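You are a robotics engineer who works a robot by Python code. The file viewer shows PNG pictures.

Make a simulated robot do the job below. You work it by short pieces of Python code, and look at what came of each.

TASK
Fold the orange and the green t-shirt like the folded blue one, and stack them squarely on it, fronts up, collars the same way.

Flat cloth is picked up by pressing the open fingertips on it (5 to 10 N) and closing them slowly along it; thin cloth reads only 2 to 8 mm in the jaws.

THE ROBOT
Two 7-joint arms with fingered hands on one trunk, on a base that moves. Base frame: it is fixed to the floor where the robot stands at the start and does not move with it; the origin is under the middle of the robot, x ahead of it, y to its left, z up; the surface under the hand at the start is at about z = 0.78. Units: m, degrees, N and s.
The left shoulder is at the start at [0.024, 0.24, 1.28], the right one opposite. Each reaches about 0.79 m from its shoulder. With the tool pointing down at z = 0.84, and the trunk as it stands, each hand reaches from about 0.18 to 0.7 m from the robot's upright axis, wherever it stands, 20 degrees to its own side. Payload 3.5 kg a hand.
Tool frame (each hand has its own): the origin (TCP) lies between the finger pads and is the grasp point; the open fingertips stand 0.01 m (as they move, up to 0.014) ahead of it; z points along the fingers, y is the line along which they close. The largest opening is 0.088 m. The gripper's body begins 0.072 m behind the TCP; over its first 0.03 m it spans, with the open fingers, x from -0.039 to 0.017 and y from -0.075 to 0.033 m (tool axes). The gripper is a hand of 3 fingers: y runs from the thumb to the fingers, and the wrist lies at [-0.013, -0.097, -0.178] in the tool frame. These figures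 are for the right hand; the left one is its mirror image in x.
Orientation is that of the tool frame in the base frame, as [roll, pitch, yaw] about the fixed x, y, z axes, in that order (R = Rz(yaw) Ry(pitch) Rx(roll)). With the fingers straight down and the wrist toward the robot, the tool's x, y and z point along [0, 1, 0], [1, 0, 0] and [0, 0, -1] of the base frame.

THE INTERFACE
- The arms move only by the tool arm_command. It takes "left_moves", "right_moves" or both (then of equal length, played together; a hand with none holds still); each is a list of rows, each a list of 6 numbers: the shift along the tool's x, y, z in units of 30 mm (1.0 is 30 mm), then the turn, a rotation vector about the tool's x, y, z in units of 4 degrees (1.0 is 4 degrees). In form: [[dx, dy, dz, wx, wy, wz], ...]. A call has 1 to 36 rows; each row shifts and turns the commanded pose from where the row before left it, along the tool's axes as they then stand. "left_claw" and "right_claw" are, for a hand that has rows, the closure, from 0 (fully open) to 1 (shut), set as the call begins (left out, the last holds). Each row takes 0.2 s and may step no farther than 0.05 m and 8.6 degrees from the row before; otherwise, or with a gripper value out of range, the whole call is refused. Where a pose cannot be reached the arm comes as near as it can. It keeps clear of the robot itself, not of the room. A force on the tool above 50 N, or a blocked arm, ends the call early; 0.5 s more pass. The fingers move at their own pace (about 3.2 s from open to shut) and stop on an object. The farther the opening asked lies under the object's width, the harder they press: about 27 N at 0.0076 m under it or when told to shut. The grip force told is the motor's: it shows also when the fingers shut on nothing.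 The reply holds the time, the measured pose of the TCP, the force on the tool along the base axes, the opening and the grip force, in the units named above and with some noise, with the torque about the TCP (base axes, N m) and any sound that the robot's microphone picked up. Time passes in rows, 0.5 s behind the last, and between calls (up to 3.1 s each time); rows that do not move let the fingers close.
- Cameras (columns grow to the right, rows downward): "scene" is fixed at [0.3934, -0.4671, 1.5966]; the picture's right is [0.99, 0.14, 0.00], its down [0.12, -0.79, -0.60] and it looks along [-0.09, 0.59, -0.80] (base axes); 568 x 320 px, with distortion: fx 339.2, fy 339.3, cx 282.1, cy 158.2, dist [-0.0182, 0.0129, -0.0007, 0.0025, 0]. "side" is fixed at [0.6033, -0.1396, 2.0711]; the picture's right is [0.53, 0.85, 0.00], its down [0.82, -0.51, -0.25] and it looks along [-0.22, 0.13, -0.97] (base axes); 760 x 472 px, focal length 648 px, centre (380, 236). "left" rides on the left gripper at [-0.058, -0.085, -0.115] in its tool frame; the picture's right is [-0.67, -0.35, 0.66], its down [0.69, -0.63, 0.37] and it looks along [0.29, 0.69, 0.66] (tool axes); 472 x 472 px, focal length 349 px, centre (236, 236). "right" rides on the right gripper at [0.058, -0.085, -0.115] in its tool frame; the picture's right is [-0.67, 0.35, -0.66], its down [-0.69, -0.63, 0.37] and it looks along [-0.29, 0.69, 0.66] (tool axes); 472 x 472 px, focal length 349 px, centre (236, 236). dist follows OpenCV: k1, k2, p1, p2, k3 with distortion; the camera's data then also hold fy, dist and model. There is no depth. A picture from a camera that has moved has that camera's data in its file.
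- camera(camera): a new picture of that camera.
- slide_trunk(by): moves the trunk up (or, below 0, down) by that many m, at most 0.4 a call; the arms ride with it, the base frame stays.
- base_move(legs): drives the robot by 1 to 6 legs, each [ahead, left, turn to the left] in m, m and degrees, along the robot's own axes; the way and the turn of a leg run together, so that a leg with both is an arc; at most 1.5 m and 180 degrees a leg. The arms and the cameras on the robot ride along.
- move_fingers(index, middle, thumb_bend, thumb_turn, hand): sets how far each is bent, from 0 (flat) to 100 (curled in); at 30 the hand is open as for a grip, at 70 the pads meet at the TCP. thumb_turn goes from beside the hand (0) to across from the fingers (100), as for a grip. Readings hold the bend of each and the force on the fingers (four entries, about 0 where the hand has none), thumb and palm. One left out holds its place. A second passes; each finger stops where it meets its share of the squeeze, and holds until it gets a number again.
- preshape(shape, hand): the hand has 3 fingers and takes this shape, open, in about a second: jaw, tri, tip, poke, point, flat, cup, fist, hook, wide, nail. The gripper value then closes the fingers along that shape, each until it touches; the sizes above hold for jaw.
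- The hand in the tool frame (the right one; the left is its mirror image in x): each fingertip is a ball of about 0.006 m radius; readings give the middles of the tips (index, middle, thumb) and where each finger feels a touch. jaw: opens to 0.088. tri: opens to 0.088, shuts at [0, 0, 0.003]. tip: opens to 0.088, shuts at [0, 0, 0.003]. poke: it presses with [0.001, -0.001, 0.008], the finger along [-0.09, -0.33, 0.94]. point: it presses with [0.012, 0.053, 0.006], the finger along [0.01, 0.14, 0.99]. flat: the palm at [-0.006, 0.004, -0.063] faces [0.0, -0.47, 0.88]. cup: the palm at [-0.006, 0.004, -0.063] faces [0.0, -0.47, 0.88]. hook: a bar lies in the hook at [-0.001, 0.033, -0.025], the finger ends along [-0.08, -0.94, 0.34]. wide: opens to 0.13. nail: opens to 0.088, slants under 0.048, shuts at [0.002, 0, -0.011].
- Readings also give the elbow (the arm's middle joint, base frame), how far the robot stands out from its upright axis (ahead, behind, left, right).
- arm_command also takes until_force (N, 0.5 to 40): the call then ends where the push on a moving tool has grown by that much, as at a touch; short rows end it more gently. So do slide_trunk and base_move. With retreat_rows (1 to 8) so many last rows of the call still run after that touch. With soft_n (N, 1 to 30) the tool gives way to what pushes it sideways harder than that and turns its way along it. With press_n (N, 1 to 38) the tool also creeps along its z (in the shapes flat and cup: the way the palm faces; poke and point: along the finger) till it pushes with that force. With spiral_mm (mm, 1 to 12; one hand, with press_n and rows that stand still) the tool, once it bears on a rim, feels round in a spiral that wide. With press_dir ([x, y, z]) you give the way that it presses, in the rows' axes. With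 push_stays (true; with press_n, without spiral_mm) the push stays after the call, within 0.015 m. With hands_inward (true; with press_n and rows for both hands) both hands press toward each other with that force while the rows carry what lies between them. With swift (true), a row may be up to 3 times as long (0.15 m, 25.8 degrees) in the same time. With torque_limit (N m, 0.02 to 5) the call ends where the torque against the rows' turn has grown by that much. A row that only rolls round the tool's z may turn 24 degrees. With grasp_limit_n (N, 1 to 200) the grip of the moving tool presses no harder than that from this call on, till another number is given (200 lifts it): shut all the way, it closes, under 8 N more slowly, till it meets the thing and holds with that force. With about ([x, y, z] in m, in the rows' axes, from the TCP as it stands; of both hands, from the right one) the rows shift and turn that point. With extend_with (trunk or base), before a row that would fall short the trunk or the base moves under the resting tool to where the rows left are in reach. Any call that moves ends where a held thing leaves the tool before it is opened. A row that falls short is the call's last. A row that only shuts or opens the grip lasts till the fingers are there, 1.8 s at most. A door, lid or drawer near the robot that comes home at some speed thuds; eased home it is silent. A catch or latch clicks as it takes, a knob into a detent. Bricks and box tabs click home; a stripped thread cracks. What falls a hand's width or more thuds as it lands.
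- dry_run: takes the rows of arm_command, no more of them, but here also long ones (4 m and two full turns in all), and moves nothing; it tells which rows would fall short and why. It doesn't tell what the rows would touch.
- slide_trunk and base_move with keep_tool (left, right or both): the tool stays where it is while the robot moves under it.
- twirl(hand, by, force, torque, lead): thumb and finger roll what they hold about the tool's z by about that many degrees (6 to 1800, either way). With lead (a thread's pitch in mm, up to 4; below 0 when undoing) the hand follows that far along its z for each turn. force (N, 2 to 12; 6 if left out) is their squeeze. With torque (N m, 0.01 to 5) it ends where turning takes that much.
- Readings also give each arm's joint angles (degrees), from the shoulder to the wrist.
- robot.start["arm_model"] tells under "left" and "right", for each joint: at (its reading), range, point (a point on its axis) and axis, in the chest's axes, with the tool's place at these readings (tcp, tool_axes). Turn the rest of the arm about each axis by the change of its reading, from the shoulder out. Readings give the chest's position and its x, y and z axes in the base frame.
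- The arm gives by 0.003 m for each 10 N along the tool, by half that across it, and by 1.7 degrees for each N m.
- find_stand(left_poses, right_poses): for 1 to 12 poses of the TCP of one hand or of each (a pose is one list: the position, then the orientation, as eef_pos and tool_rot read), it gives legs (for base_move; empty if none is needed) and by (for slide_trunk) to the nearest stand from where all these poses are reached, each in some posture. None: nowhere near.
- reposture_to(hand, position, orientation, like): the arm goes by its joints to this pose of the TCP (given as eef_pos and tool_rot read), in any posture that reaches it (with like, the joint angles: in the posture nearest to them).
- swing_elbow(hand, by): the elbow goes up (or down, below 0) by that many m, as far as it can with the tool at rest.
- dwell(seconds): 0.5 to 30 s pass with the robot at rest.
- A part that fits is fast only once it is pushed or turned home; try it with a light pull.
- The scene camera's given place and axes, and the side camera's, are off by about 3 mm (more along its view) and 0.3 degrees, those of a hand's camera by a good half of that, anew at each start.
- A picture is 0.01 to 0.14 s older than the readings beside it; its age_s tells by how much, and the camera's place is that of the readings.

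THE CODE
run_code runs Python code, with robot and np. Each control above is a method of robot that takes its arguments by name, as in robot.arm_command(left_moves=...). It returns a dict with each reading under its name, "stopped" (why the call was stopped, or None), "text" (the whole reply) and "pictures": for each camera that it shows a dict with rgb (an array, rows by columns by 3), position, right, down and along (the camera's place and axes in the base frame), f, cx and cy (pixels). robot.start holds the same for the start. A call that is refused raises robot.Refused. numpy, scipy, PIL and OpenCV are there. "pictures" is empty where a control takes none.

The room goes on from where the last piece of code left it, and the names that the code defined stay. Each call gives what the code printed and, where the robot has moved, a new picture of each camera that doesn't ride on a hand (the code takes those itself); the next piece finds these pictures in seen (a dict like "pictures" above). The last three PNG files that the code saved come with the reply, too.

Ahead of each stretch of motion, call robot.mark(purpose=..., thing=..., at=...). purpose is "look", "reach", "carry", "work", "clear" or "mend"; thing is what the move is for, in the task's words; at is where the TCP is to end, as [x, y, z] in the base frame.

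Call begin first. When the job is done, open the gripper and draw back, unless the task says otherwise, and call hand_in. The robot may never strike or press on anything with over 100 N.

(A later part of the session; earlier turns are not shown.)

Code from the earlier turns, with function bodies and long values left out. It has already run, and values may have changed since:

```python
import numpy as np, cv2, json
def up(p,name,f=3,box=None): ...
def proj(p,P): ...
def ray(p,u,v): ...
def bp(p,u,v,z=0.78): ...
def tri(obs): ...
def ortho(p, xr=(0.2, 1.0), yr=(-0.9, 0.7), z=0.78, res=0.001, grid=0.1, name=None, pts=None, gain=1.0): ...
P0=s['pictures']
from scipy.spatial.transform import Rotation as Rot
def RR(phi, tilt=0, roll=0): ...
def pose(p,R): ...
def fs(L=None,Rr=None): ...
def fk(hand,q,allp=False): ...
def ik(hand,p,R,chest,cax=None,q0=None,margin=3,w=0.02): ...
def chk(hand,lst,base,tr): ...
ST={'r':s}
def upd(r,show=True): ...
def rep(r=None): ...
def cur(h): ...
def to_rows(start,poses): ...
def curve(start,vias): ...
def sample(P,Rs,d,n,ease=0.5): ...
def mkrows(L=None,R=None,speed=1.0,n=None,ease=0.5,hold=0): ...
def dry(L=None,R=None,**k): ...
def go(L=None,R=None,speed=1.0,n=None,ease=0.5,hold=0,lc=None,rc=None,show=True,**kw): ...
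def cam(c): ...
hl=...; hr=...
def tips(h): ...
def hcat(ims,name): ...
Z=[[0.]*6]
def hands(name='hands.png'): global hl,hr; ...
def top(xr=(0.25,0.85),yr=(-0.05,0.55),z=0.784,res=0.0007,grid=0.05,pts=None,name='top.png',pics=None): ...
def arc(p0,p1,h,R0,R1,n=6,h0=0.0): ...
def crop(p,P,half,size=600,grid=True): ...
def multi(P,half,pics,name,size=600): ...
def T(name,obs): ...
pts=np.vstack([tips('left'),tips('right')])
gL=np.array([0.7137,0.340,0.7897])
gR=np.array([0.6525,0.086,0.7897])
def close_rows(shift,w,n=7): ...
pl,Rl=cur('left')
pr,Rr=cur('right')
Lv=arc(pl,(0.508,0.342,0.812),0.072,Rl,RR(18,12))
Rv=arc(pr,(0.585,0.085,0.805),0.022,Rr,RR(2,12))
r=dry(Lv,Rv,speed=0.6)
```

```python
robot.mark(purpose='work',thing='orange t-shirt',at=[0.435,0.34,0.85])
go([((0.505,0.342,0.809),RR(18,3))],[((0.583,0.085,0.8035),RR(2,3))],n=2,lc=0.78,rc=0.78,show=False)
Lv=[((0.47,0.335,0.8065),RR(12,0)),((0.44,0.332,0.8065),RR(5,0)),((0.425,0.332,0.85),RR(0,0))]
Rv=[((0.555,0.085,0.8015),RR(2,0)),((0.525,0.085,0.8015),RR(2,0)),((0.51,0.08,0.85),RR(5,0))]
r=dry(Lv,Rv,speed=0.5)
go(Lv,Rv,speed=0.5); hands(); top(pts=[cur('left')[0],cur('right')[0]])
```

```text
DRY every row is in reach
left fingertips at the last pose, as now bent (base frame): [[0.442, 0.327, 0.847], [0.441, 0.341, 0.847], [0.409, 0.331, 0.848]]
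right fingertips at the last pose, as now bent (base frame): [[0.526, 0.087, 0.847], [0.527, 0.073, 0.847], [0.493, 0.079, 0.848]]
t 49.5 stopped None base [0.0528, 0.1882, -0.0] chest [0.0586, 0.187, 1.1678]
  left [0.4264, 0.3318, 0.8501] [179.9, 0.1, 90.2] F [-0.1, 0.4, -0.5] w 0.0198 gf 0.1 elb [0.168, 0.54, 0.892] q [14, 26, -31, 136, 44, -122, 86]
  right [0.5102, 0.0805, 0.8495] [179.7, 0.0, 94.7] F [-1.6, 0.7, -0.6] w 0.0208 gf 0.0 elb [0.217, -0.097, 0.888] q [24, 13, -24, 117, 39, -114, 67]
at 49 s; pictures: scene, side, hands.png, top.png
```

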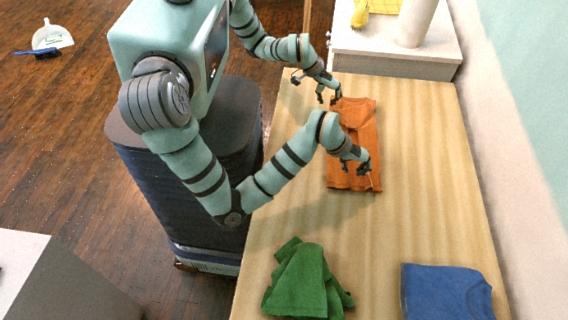

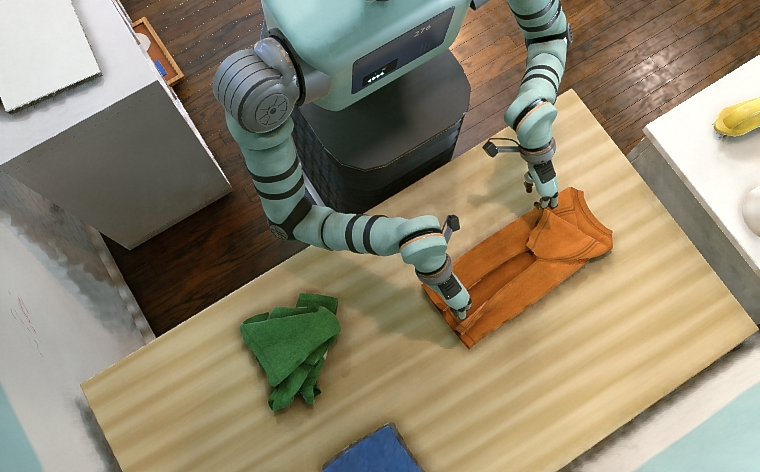

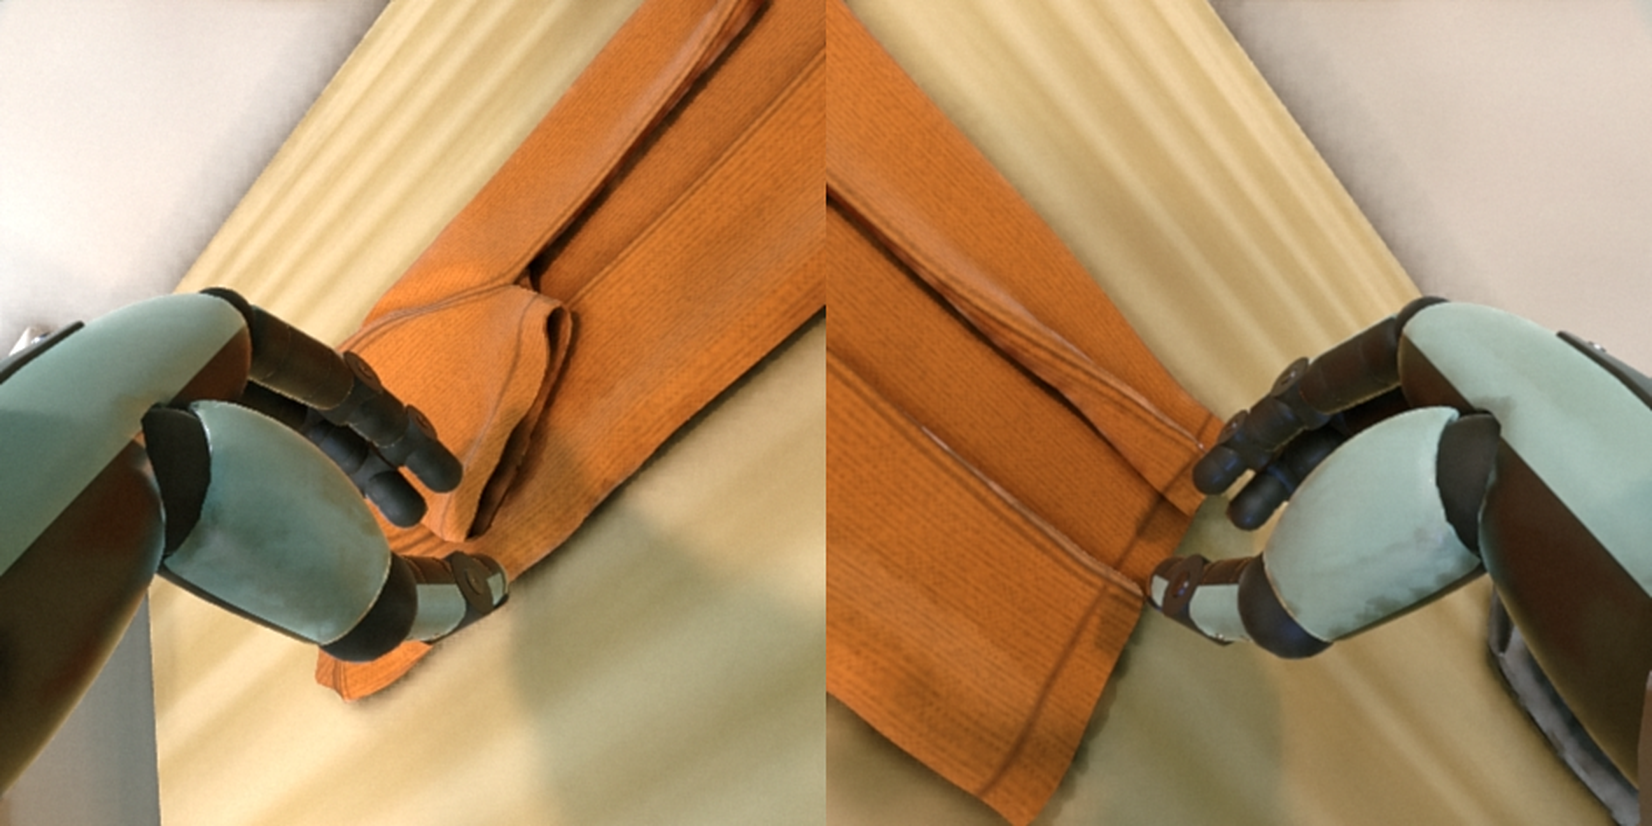

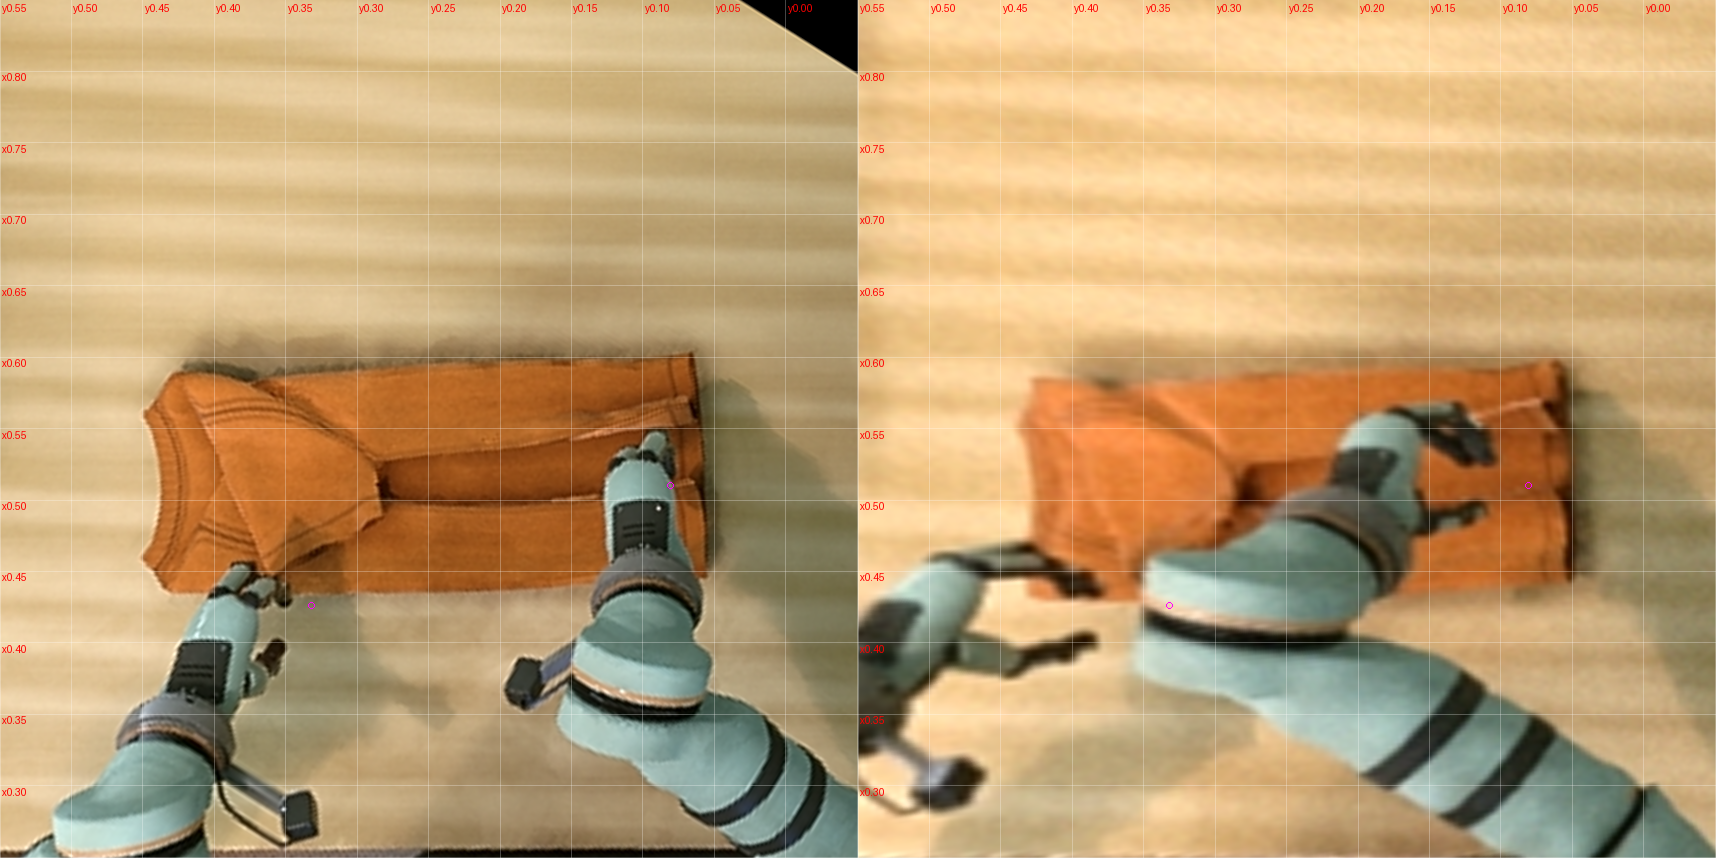

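```python
S,C=cam('side'),cam('scene')
# wall: paint line seen from two cameras (a line along y): intersect the planes in x-z
def xz_line(p,u,v):
    d=ray(p,u,v); return p['position'][[0,2]],d[[0,2]]
def xz_cross(a,b):
    t=np.linalg.solve(np.c_[a[1],-b[1]],b[0]-a[0]); return a[0]+t[0]*a[1]
S0,C0=P0['side'],P0['scene']
print('wall',xz_cross(xz_line(S0,1400/2,862/2),xz_line(C0,1570/3,345/3)), xz_cross(xz_line(S0,1400/2,862/2),xz_line(P0['right'],(1650-944)/2,150/2)))
def chk2(hand,lst,chest,cax,q0=None):
    for p,R in lst:
        q,e,a,el=ik(hand,p,R,np.array(chest),cax,q0); print(hand,np.round(p,3),'err %.1f mm %.1f deg'%(e,a),q.round(0),el.round(2))
cax=np.array(ST['r']['chest axes']).T; ch=np.array(ST['r']['chest position'])
z=0.79
chk2('left',[((0.58,0.08,z),RR(-90)),((0.58,0.08,z),RR(-75)),((0.565,0.42,z),RR(-90)),((0.57,0.27,z),RR(-110))],ch,cax)
chk2('right',[((0.47,0.08,z),RR(90)),((0.455,0.42,z),RR(90)),((0.455,0.42,z),RR(75))],ch,cax)
for dy in (0,0.1):
    chk2('right',[((0.46,0.27,z),RR(-70)),((0.46,0.27,z),RR(-55)),((0.46,0.27,z),RR(-40))],ch+[0,dy,0],cax,[40,0,-30,80,30,-110,150])
fs([((0.80,-0.16,1.0),RR(-20,45)),((0.65,-0.16,0.83),RR(-20,10))],[((0.80,-0.27,1.0),RR(20,45)),((0.65,-0.27,0.83),RR(20,10))])
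```

```text
wall [0.91183722 0.97284185] [0.90989438 0.97975749]
left [0.58 0.08 0.79] err 0.0 mm 0.0 deg [ 62.  -9. -13.  38.  68. -83. -41.] [0.35 0.32 1.01]
left [0.58 0.08 0.79] err 0.0 mm 0.0 deg [ 54.  -7. -20.  51.  61. -78. -22.] [0.33 0.34 0.98]
left [0.565 0.42  0.79 ] err 0.0 mm 0.0 deg [  38.   20.    6.   69.   97. -124.  -41.] [0.29 0.5  0.94]
left [0.57 0.27 0.79] err 0.0 mm 0.0 deg [  50.    6.   -3.   56.   91. -123.  -48.] [0.33 0.42 0.96]
right [0.47 0.08 0.79] err 0.0 mm 0.0 deg [  24.   14.  -12.   98.   91. -116.  -22.] [ 0.22 -0.11  0.89]
right [0.455 0.42  0.79 ] err 0.0 mm 0.0 deg [ 53. -20. -33.  51.  59. -77. -20.] [0.29 0.1  0.98]
right [0.455 0.42  0.79 ] err 0.0 mm 0.0 deg [ 48. -19. -38.  59.  47. -74.  -1.] [0.28 0.09 0.96]
right [0.46 0.27 0.79] err 19.4 mm 8.9 deg [  39.  -20.  -39.   68.   33. -147.  169.] [0.24 0.09 0.93]
right [0.46 0.27 0.79] err 0.7 mm 0.3 deg [  43.  -20.  -45.   66.   40. -152.  169.] [0.25 0.09 0.94]
right [0.46 0.27 0.79] err 0.0 mm 0.0 deg [  36.  -18.  -46.   74.   24. -138.  143.] [0.24 0.08 0.92]
right [0.46 0.27 0.79] err 0.0 mm 0.0 deg [  27.  -20.  -30.   82.   22. -157.  163.] [0.2  0.17 0.91]
right [0.46 0.27 0.79] err 0.0 mm 0.0 deg [  25.  -14.  -36.   89.   19. -147.  144.] [0.2  0.14 0.89]
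right [0.46 0.27 0.79] err 0.0 mm 0.0 deg [  27.   -4.  -44.   96.   27. -142.  136.] [0.21 0.1  0.89]
legs: [[0.075, -0.3, 0.0]]
by: -0.1
at 49 s; pictures: scene, side
```

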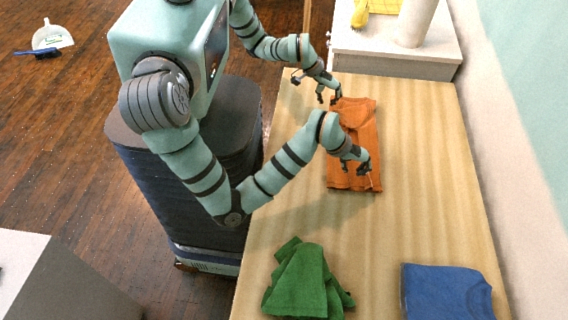

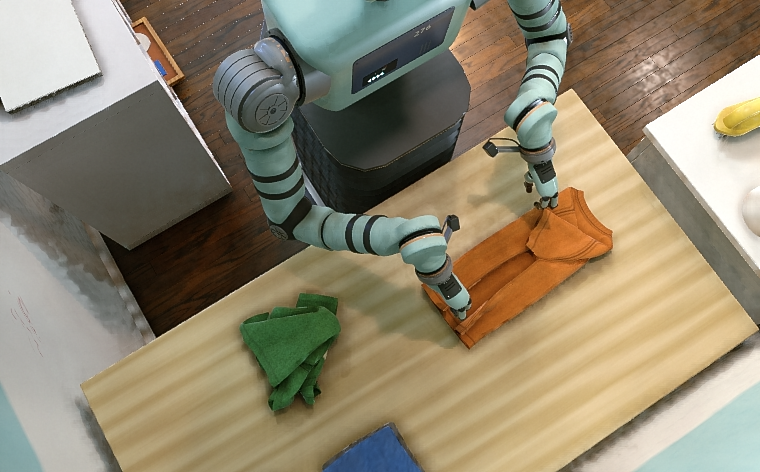

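```python
pL=np.array([0.509,0.424,0.791]); pR=np.array([0.521,0.15,0.791])
Lv=[((0.45,0.36,0.86),RR(-30)),((0.47,0.38,0.86),RR(-50)),((0.485,0.40,0.855),RR(-70)),((0.495,0.41,0.85),RR(-88)),((0.505,0.42,0.84),RR(-105)),(pL+[0,0,0.012],RR(-115)),(pL,RR(-115))]
Rv=[((0.58,0.088,0.835),RR(5)),((0.592,0.09,0.803),RR(0)),((0.565,0.09,0.7985),RR(-4)),((0.528,0.09,0.798),RR(-10)),((0.521,0.125,0.825),RR(-25)),(pR+[0,0,0.012],RR(-35)),(pR,RR(-35))]
# the turn that follows
c0=np.array([0.514,0.257,0]); c1=np.array([0.548,0.188,0]); ang=87.8
def turn_path(p,phi,c0,c1,ang,n=6):
    return [(c0+(c1-c0)*i/n+Rot.from_euler('z',ang*i/n,degrees=True).apply(p-c0),RR(phi+ang*i/n)) for i in range(1,n+1)]
tL=turn_path(pL,-115,c0,c1,ang); tR=turn_path(pR,-35,c0,c1,ang)
print(tL[-1][0],tR[-1][0])
r=dry(Lv,Rv,speed=0.85); print(len(mkrows(Lv,Rv,speed=0.85)['left_moves']))
r=dry([Lv[2],Lv[-1]]+tL,[Rv[2],Rv[-1]]+tR,speed=1.15)
```

```text
[0.38093115 0.18941445 0.791     ] [0.65518985 0.19088734 0.791     ]
DRY every row is in reach
left fingertips at the last pose, as now bent (base frame): [[0.496, 0.412, 0.788], [0.509, 0.406, 0.788], [0.514, 0.439, 0.789]]
right fingertips at the last pose, as now bent (base frame): [[0.537, 0.145, 0.789], [0.527, 0.134, 0.789], [0.507, 0.16, 0.79]]
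22
DRY every row is in reach
left fingertips at the last pose, as now bent (base frame): [[0.392, 0.177, 0.788], [0.399, 0.19, 0.788], [0.366, 0.196, 0.789]]
right fingertips at the last pose, as now bent (base frame): [[0.661, 0.207, 0.789], [0.672, 0.198, 0.789], [0.645, 0.178, 0.79]]
at 49 s; pictures: scene, side
```

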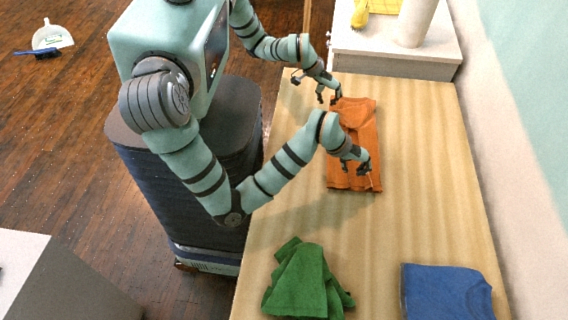

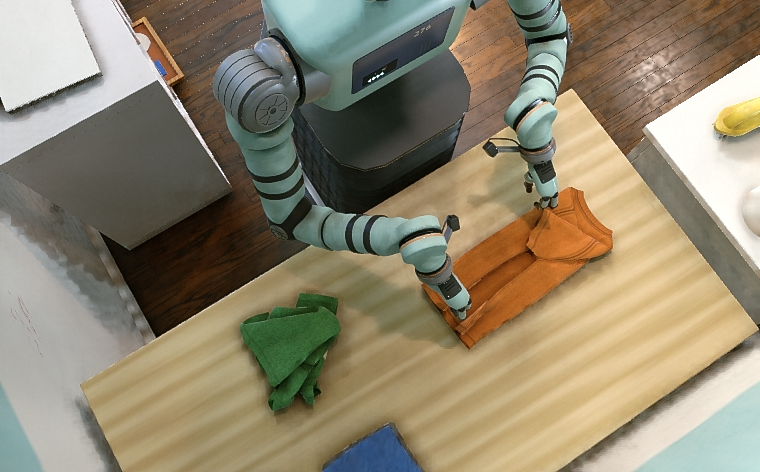

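```python
robot.mark(purpose='reach',thing='orange t-shirt',at=pR.tolist())
go(Lv,Rv,speed=0.85,ease=0.7,lc=0.96,rc=0.96); hands(); top(pts=[cur('left')[0],cur('right')[0]])
```

```text
t 54.3 stopped None base [0.0528, 0.1882, -0.0] chest [0.0591, 0.1881, 1.1675]
  left [0.5075, 0.4242, 0.7913] [179.7, 0.4, -24.6] F [-0.7, 3.3, 2.3] w 0.0018 gf 0.0 elb [0.287, 0.597, 0.991] q [40, 43, -30, 77, 125, -111, -56]
  right [0.5208, 0.1505, 0.7919] [-179.9, -0.1, 55.1] F [1.0, -0.7, 2.1] w 0.0023 gf 0.0 elb [0.245, -0.012, 0.9] q [32, -2, -37, 91, 23, -128, 119]
at 54 s; pictures: scene, side, hands.png, top.png
```

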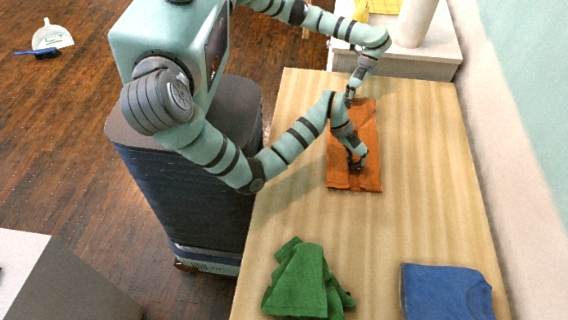

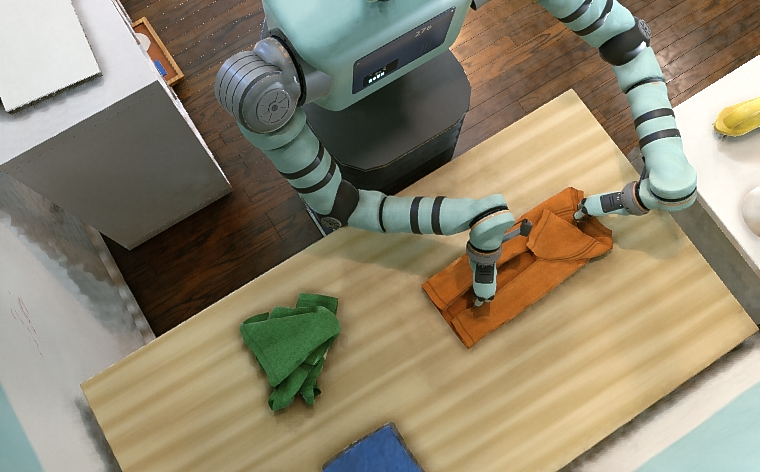

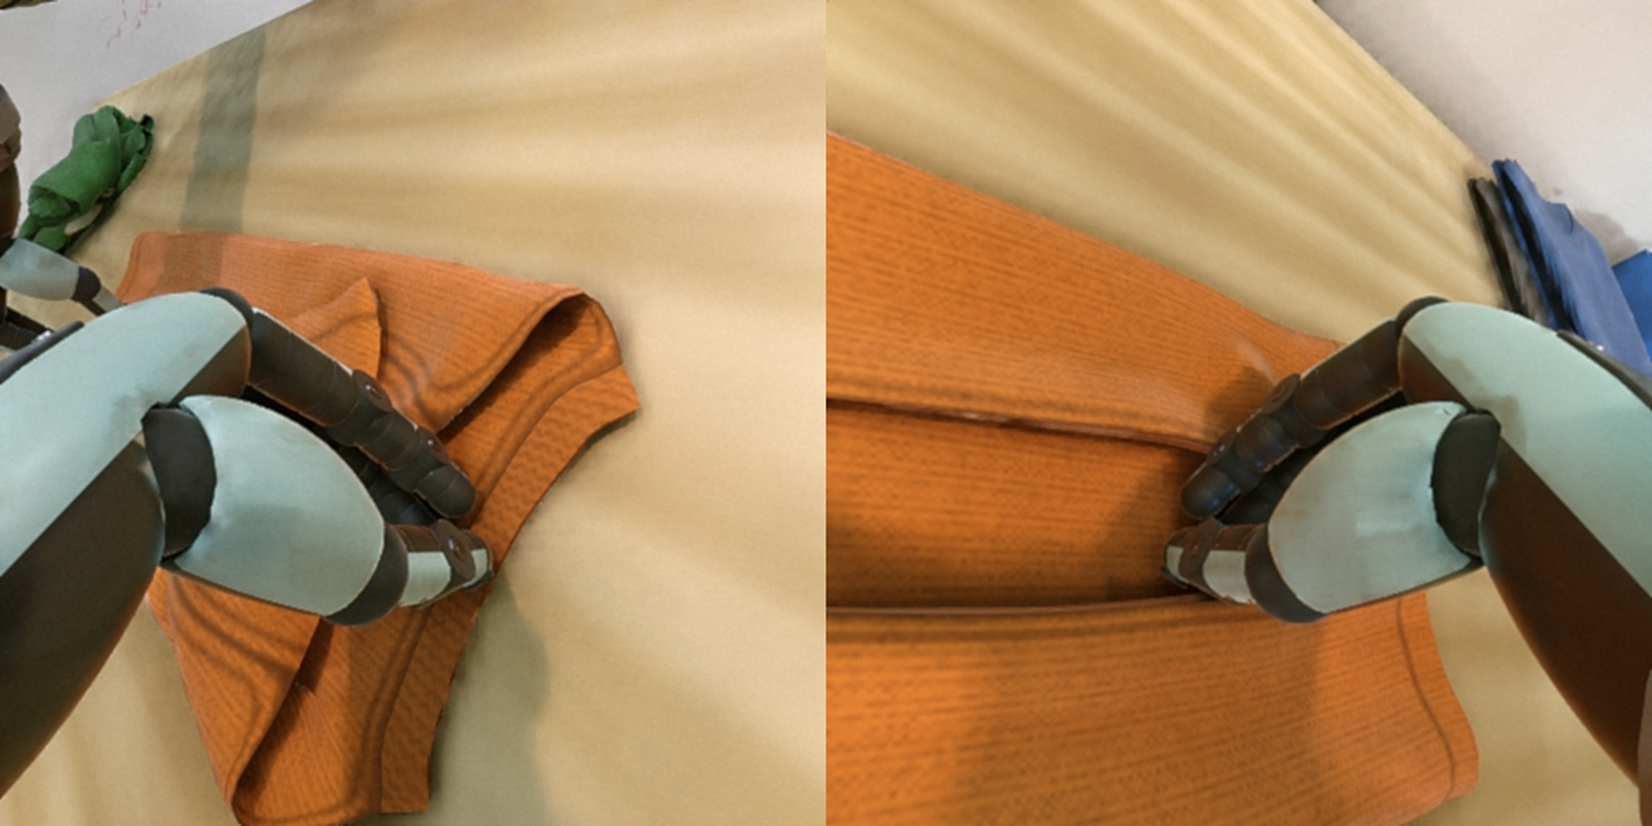

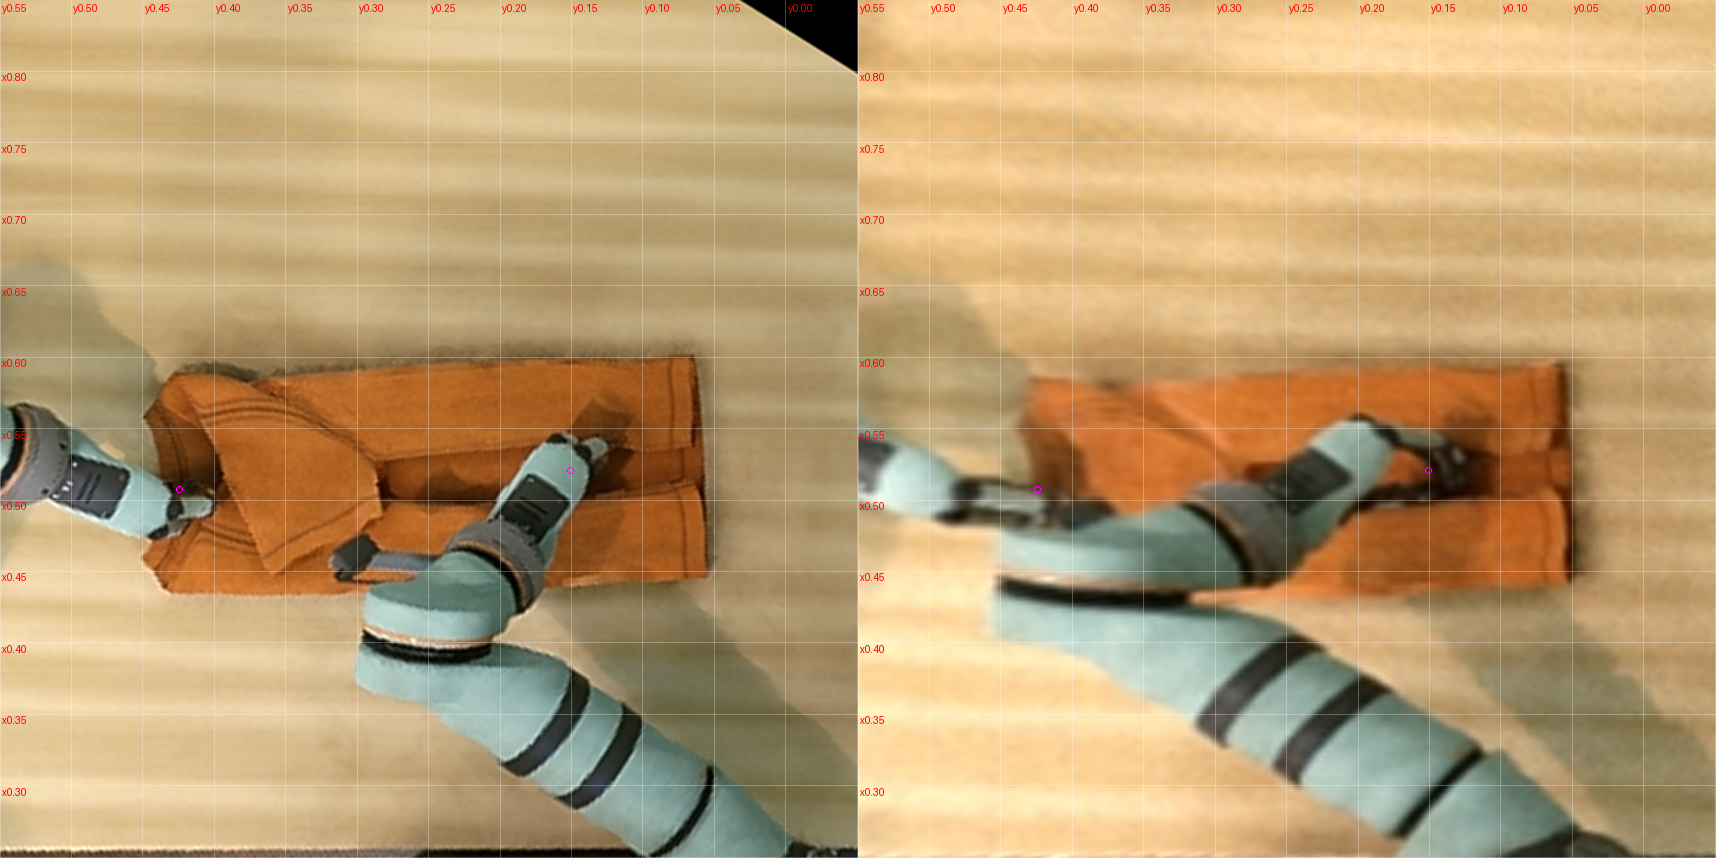

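```python
robot.mark(purpose='work',thing='orange t-shirt',at=tR[-1][0].tolist())
go(tL,tR,speed=0.75,ease=0.6); hands(); top(yr=(-0.1,0.5),pts=[cur('left')[0],cur('right')[0]])
```

```text
t 58.5 stopped None base [0.0528, 0.1882, -0.0] chest [0.0588, 0.1867, 1.1677]
  left [0.3806, 0.1898, 0.7909] [-180.0, -0.2, 62.3] F [-0.5, 0.8, 4.3] w 0.0008 gf 0.4 elb [0.13, 0.452, 0.864] q [9, 9, -45, 123, 25, -100, 52]
  right [0.6555, 0.1908, 0.7911] [-179.8, 0.1, 142.7] F [-1.5, 1.9, 4.1] w 0.0 gf 0.6 elb [0.374, -0.058, 1.018] q [63, 16, -50, 52, 77, -56, -2]
at 58 s; pictures: scene, side, hands.png, top.png
```

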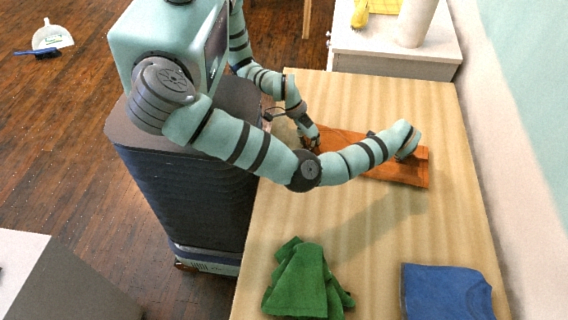

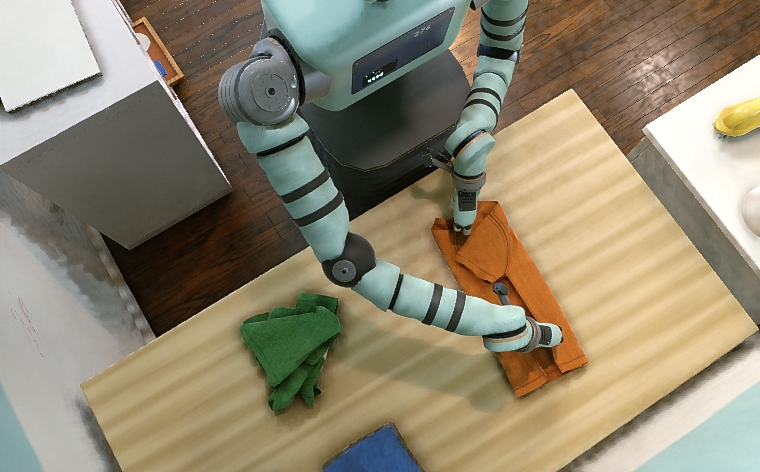

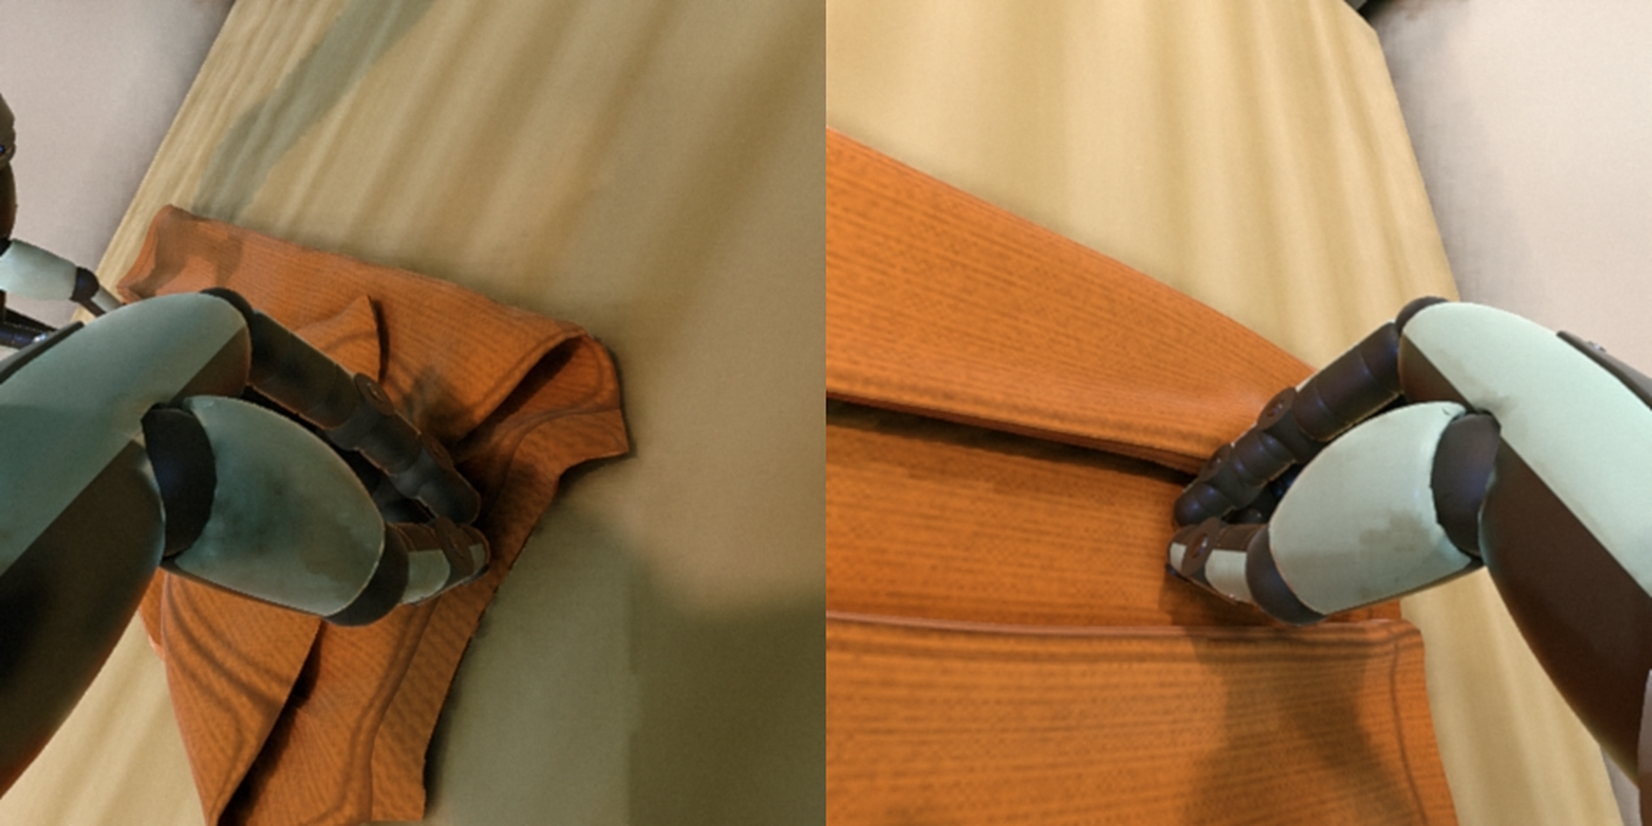

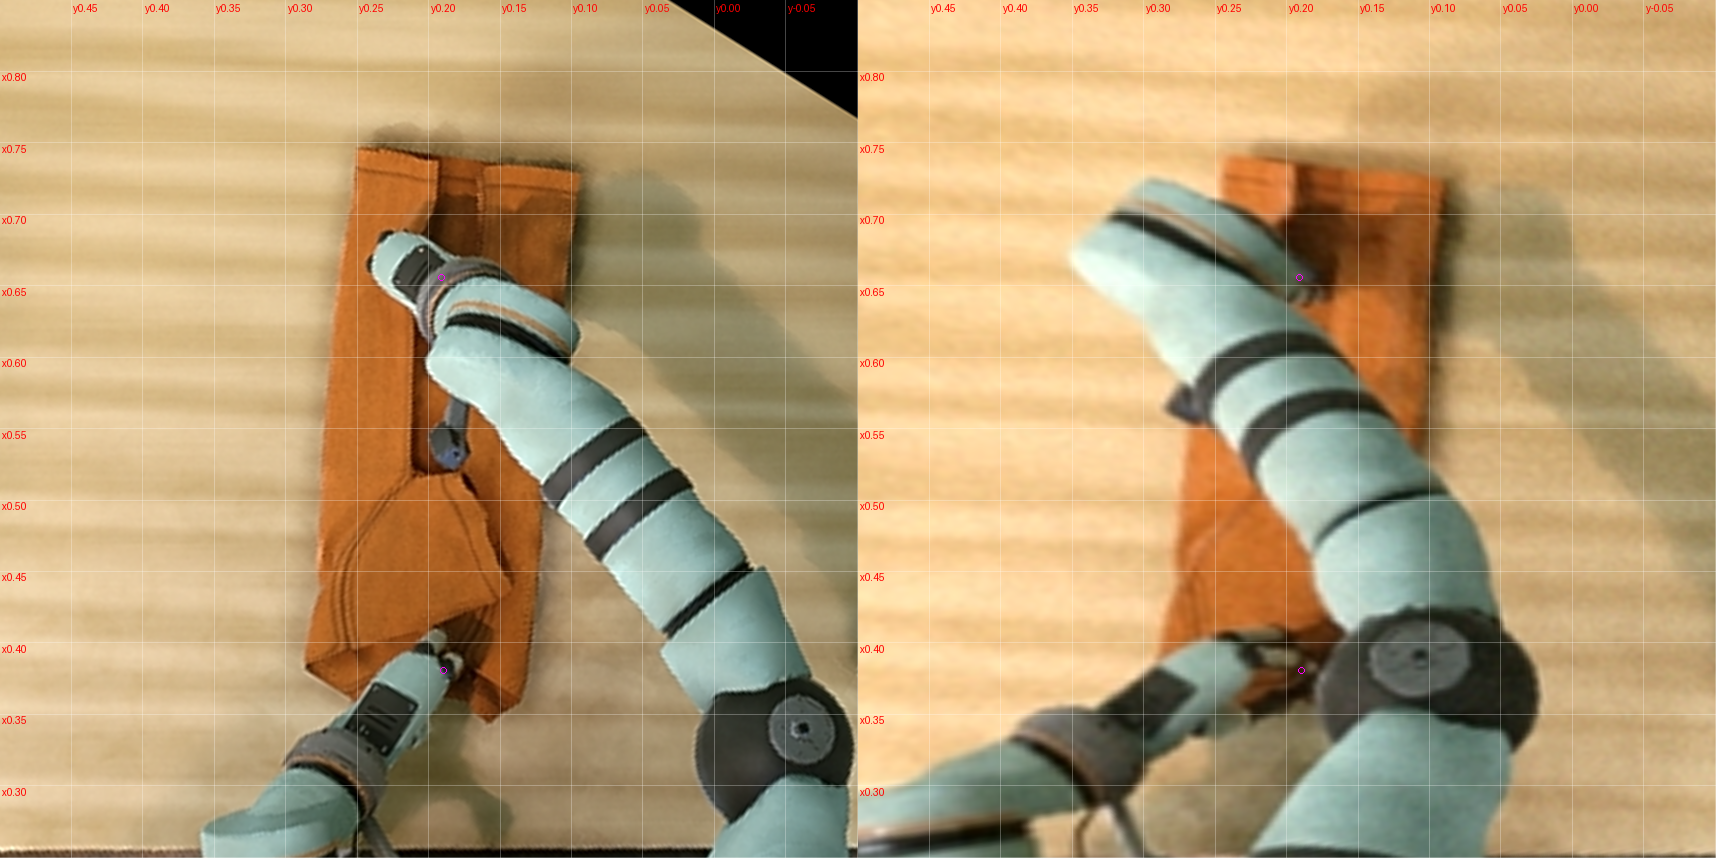

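```python
def dirv(phi): return np.array([np.cos(np.radians(phi)),np.sin(np.radians(phi)),0])
ax=-6.3; hc=np.array([0.740,0.172,0])
gL=hc-0.027*dirv(ax)+0.059*dirv(ax+90)+[0,0,0.815]; gR=hc-0.027*dirv(ax)-0.059*dirv(ax+90)+[0,0,0.815]
print(gL,gR)
pl,Rl=cur('left'); pr,Rr=cur('right')
Lv=[(pl+[0.003,0,0.03],Rl),((0.55,0.235,0.85),RR(-26)),(gL,RR(ax-18))]
Rv=[(pr+[0,0,0.03],Rr),((0.68,0.13,0.84),RR(25)),(gR,RR(ax+18))]
r=dry(Lv+[(gL-[0,0,0.027],RR(ax-18))],Rv+[(gR-[0,0,0.027],RR(ax+18))])
if 'short' not in r['text']:
    robot.mark(purpose='reach',thing='orange t-shirt',at=gL.tolist())
    go(Lv,Rv,lc=0.69,rc=0.69); hands(); pts=np.vstack([tips('left'),tips('right')]); top(yr=(-0.1,0.5),pts=pts)
    hcat([ortho(hl,(0.62,0.8),(0.14,0.32),z=0.786,res=0.0003,grid=0.02,pts=pts),ortho(hr,(0.62,0.8),(0.04,0.22),z=0.786,res=0.0003,grid=0.02,pts=pts)],'a.png')
```

```text
[0.71963738 0.23360652 0.815     ] [0.70668873 0.11631913 0.815     ]
DRY every row is in reach
left fingertips at the last pose, as now bent (base frame): [[0.721, 0.229, 0.784], [0.727, 0.241, 0.784], [0.713, 0.238, 0.785]]
right fingertips at the last pose, as now bent (base frame): [[0.709, 0.122, 0.784], [0.712, 0.108, 0.784], [0.7, 0.115, 0.785]]
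t 62.0 stopped None base [0.0528, 0.1882, -0.0] chest [0.0609, 0.1866, 1.168]
  left [0.7191, 0.2347, 0.8142] [179.7, -0.2, 65.6] F [-0.7, 0.4, 0.7] w 0.0255 gf 0.0 elb [0.372, 0.409, 1.014] q [62, 10, -28, 46, 48, -63, 22]
  right [0.707, 0.116, 0.8135] [-180.0, -0.2, 101.8] F [-0.3, 1.3, 0.1] w 0.0263 gf 0.1 elb [0.378, -0.082, 1.028] q [64, 21, -50, 57, 52, -64, 53]
at 62 s; pictures: scene, side, hands.png, top.png, a.png
```

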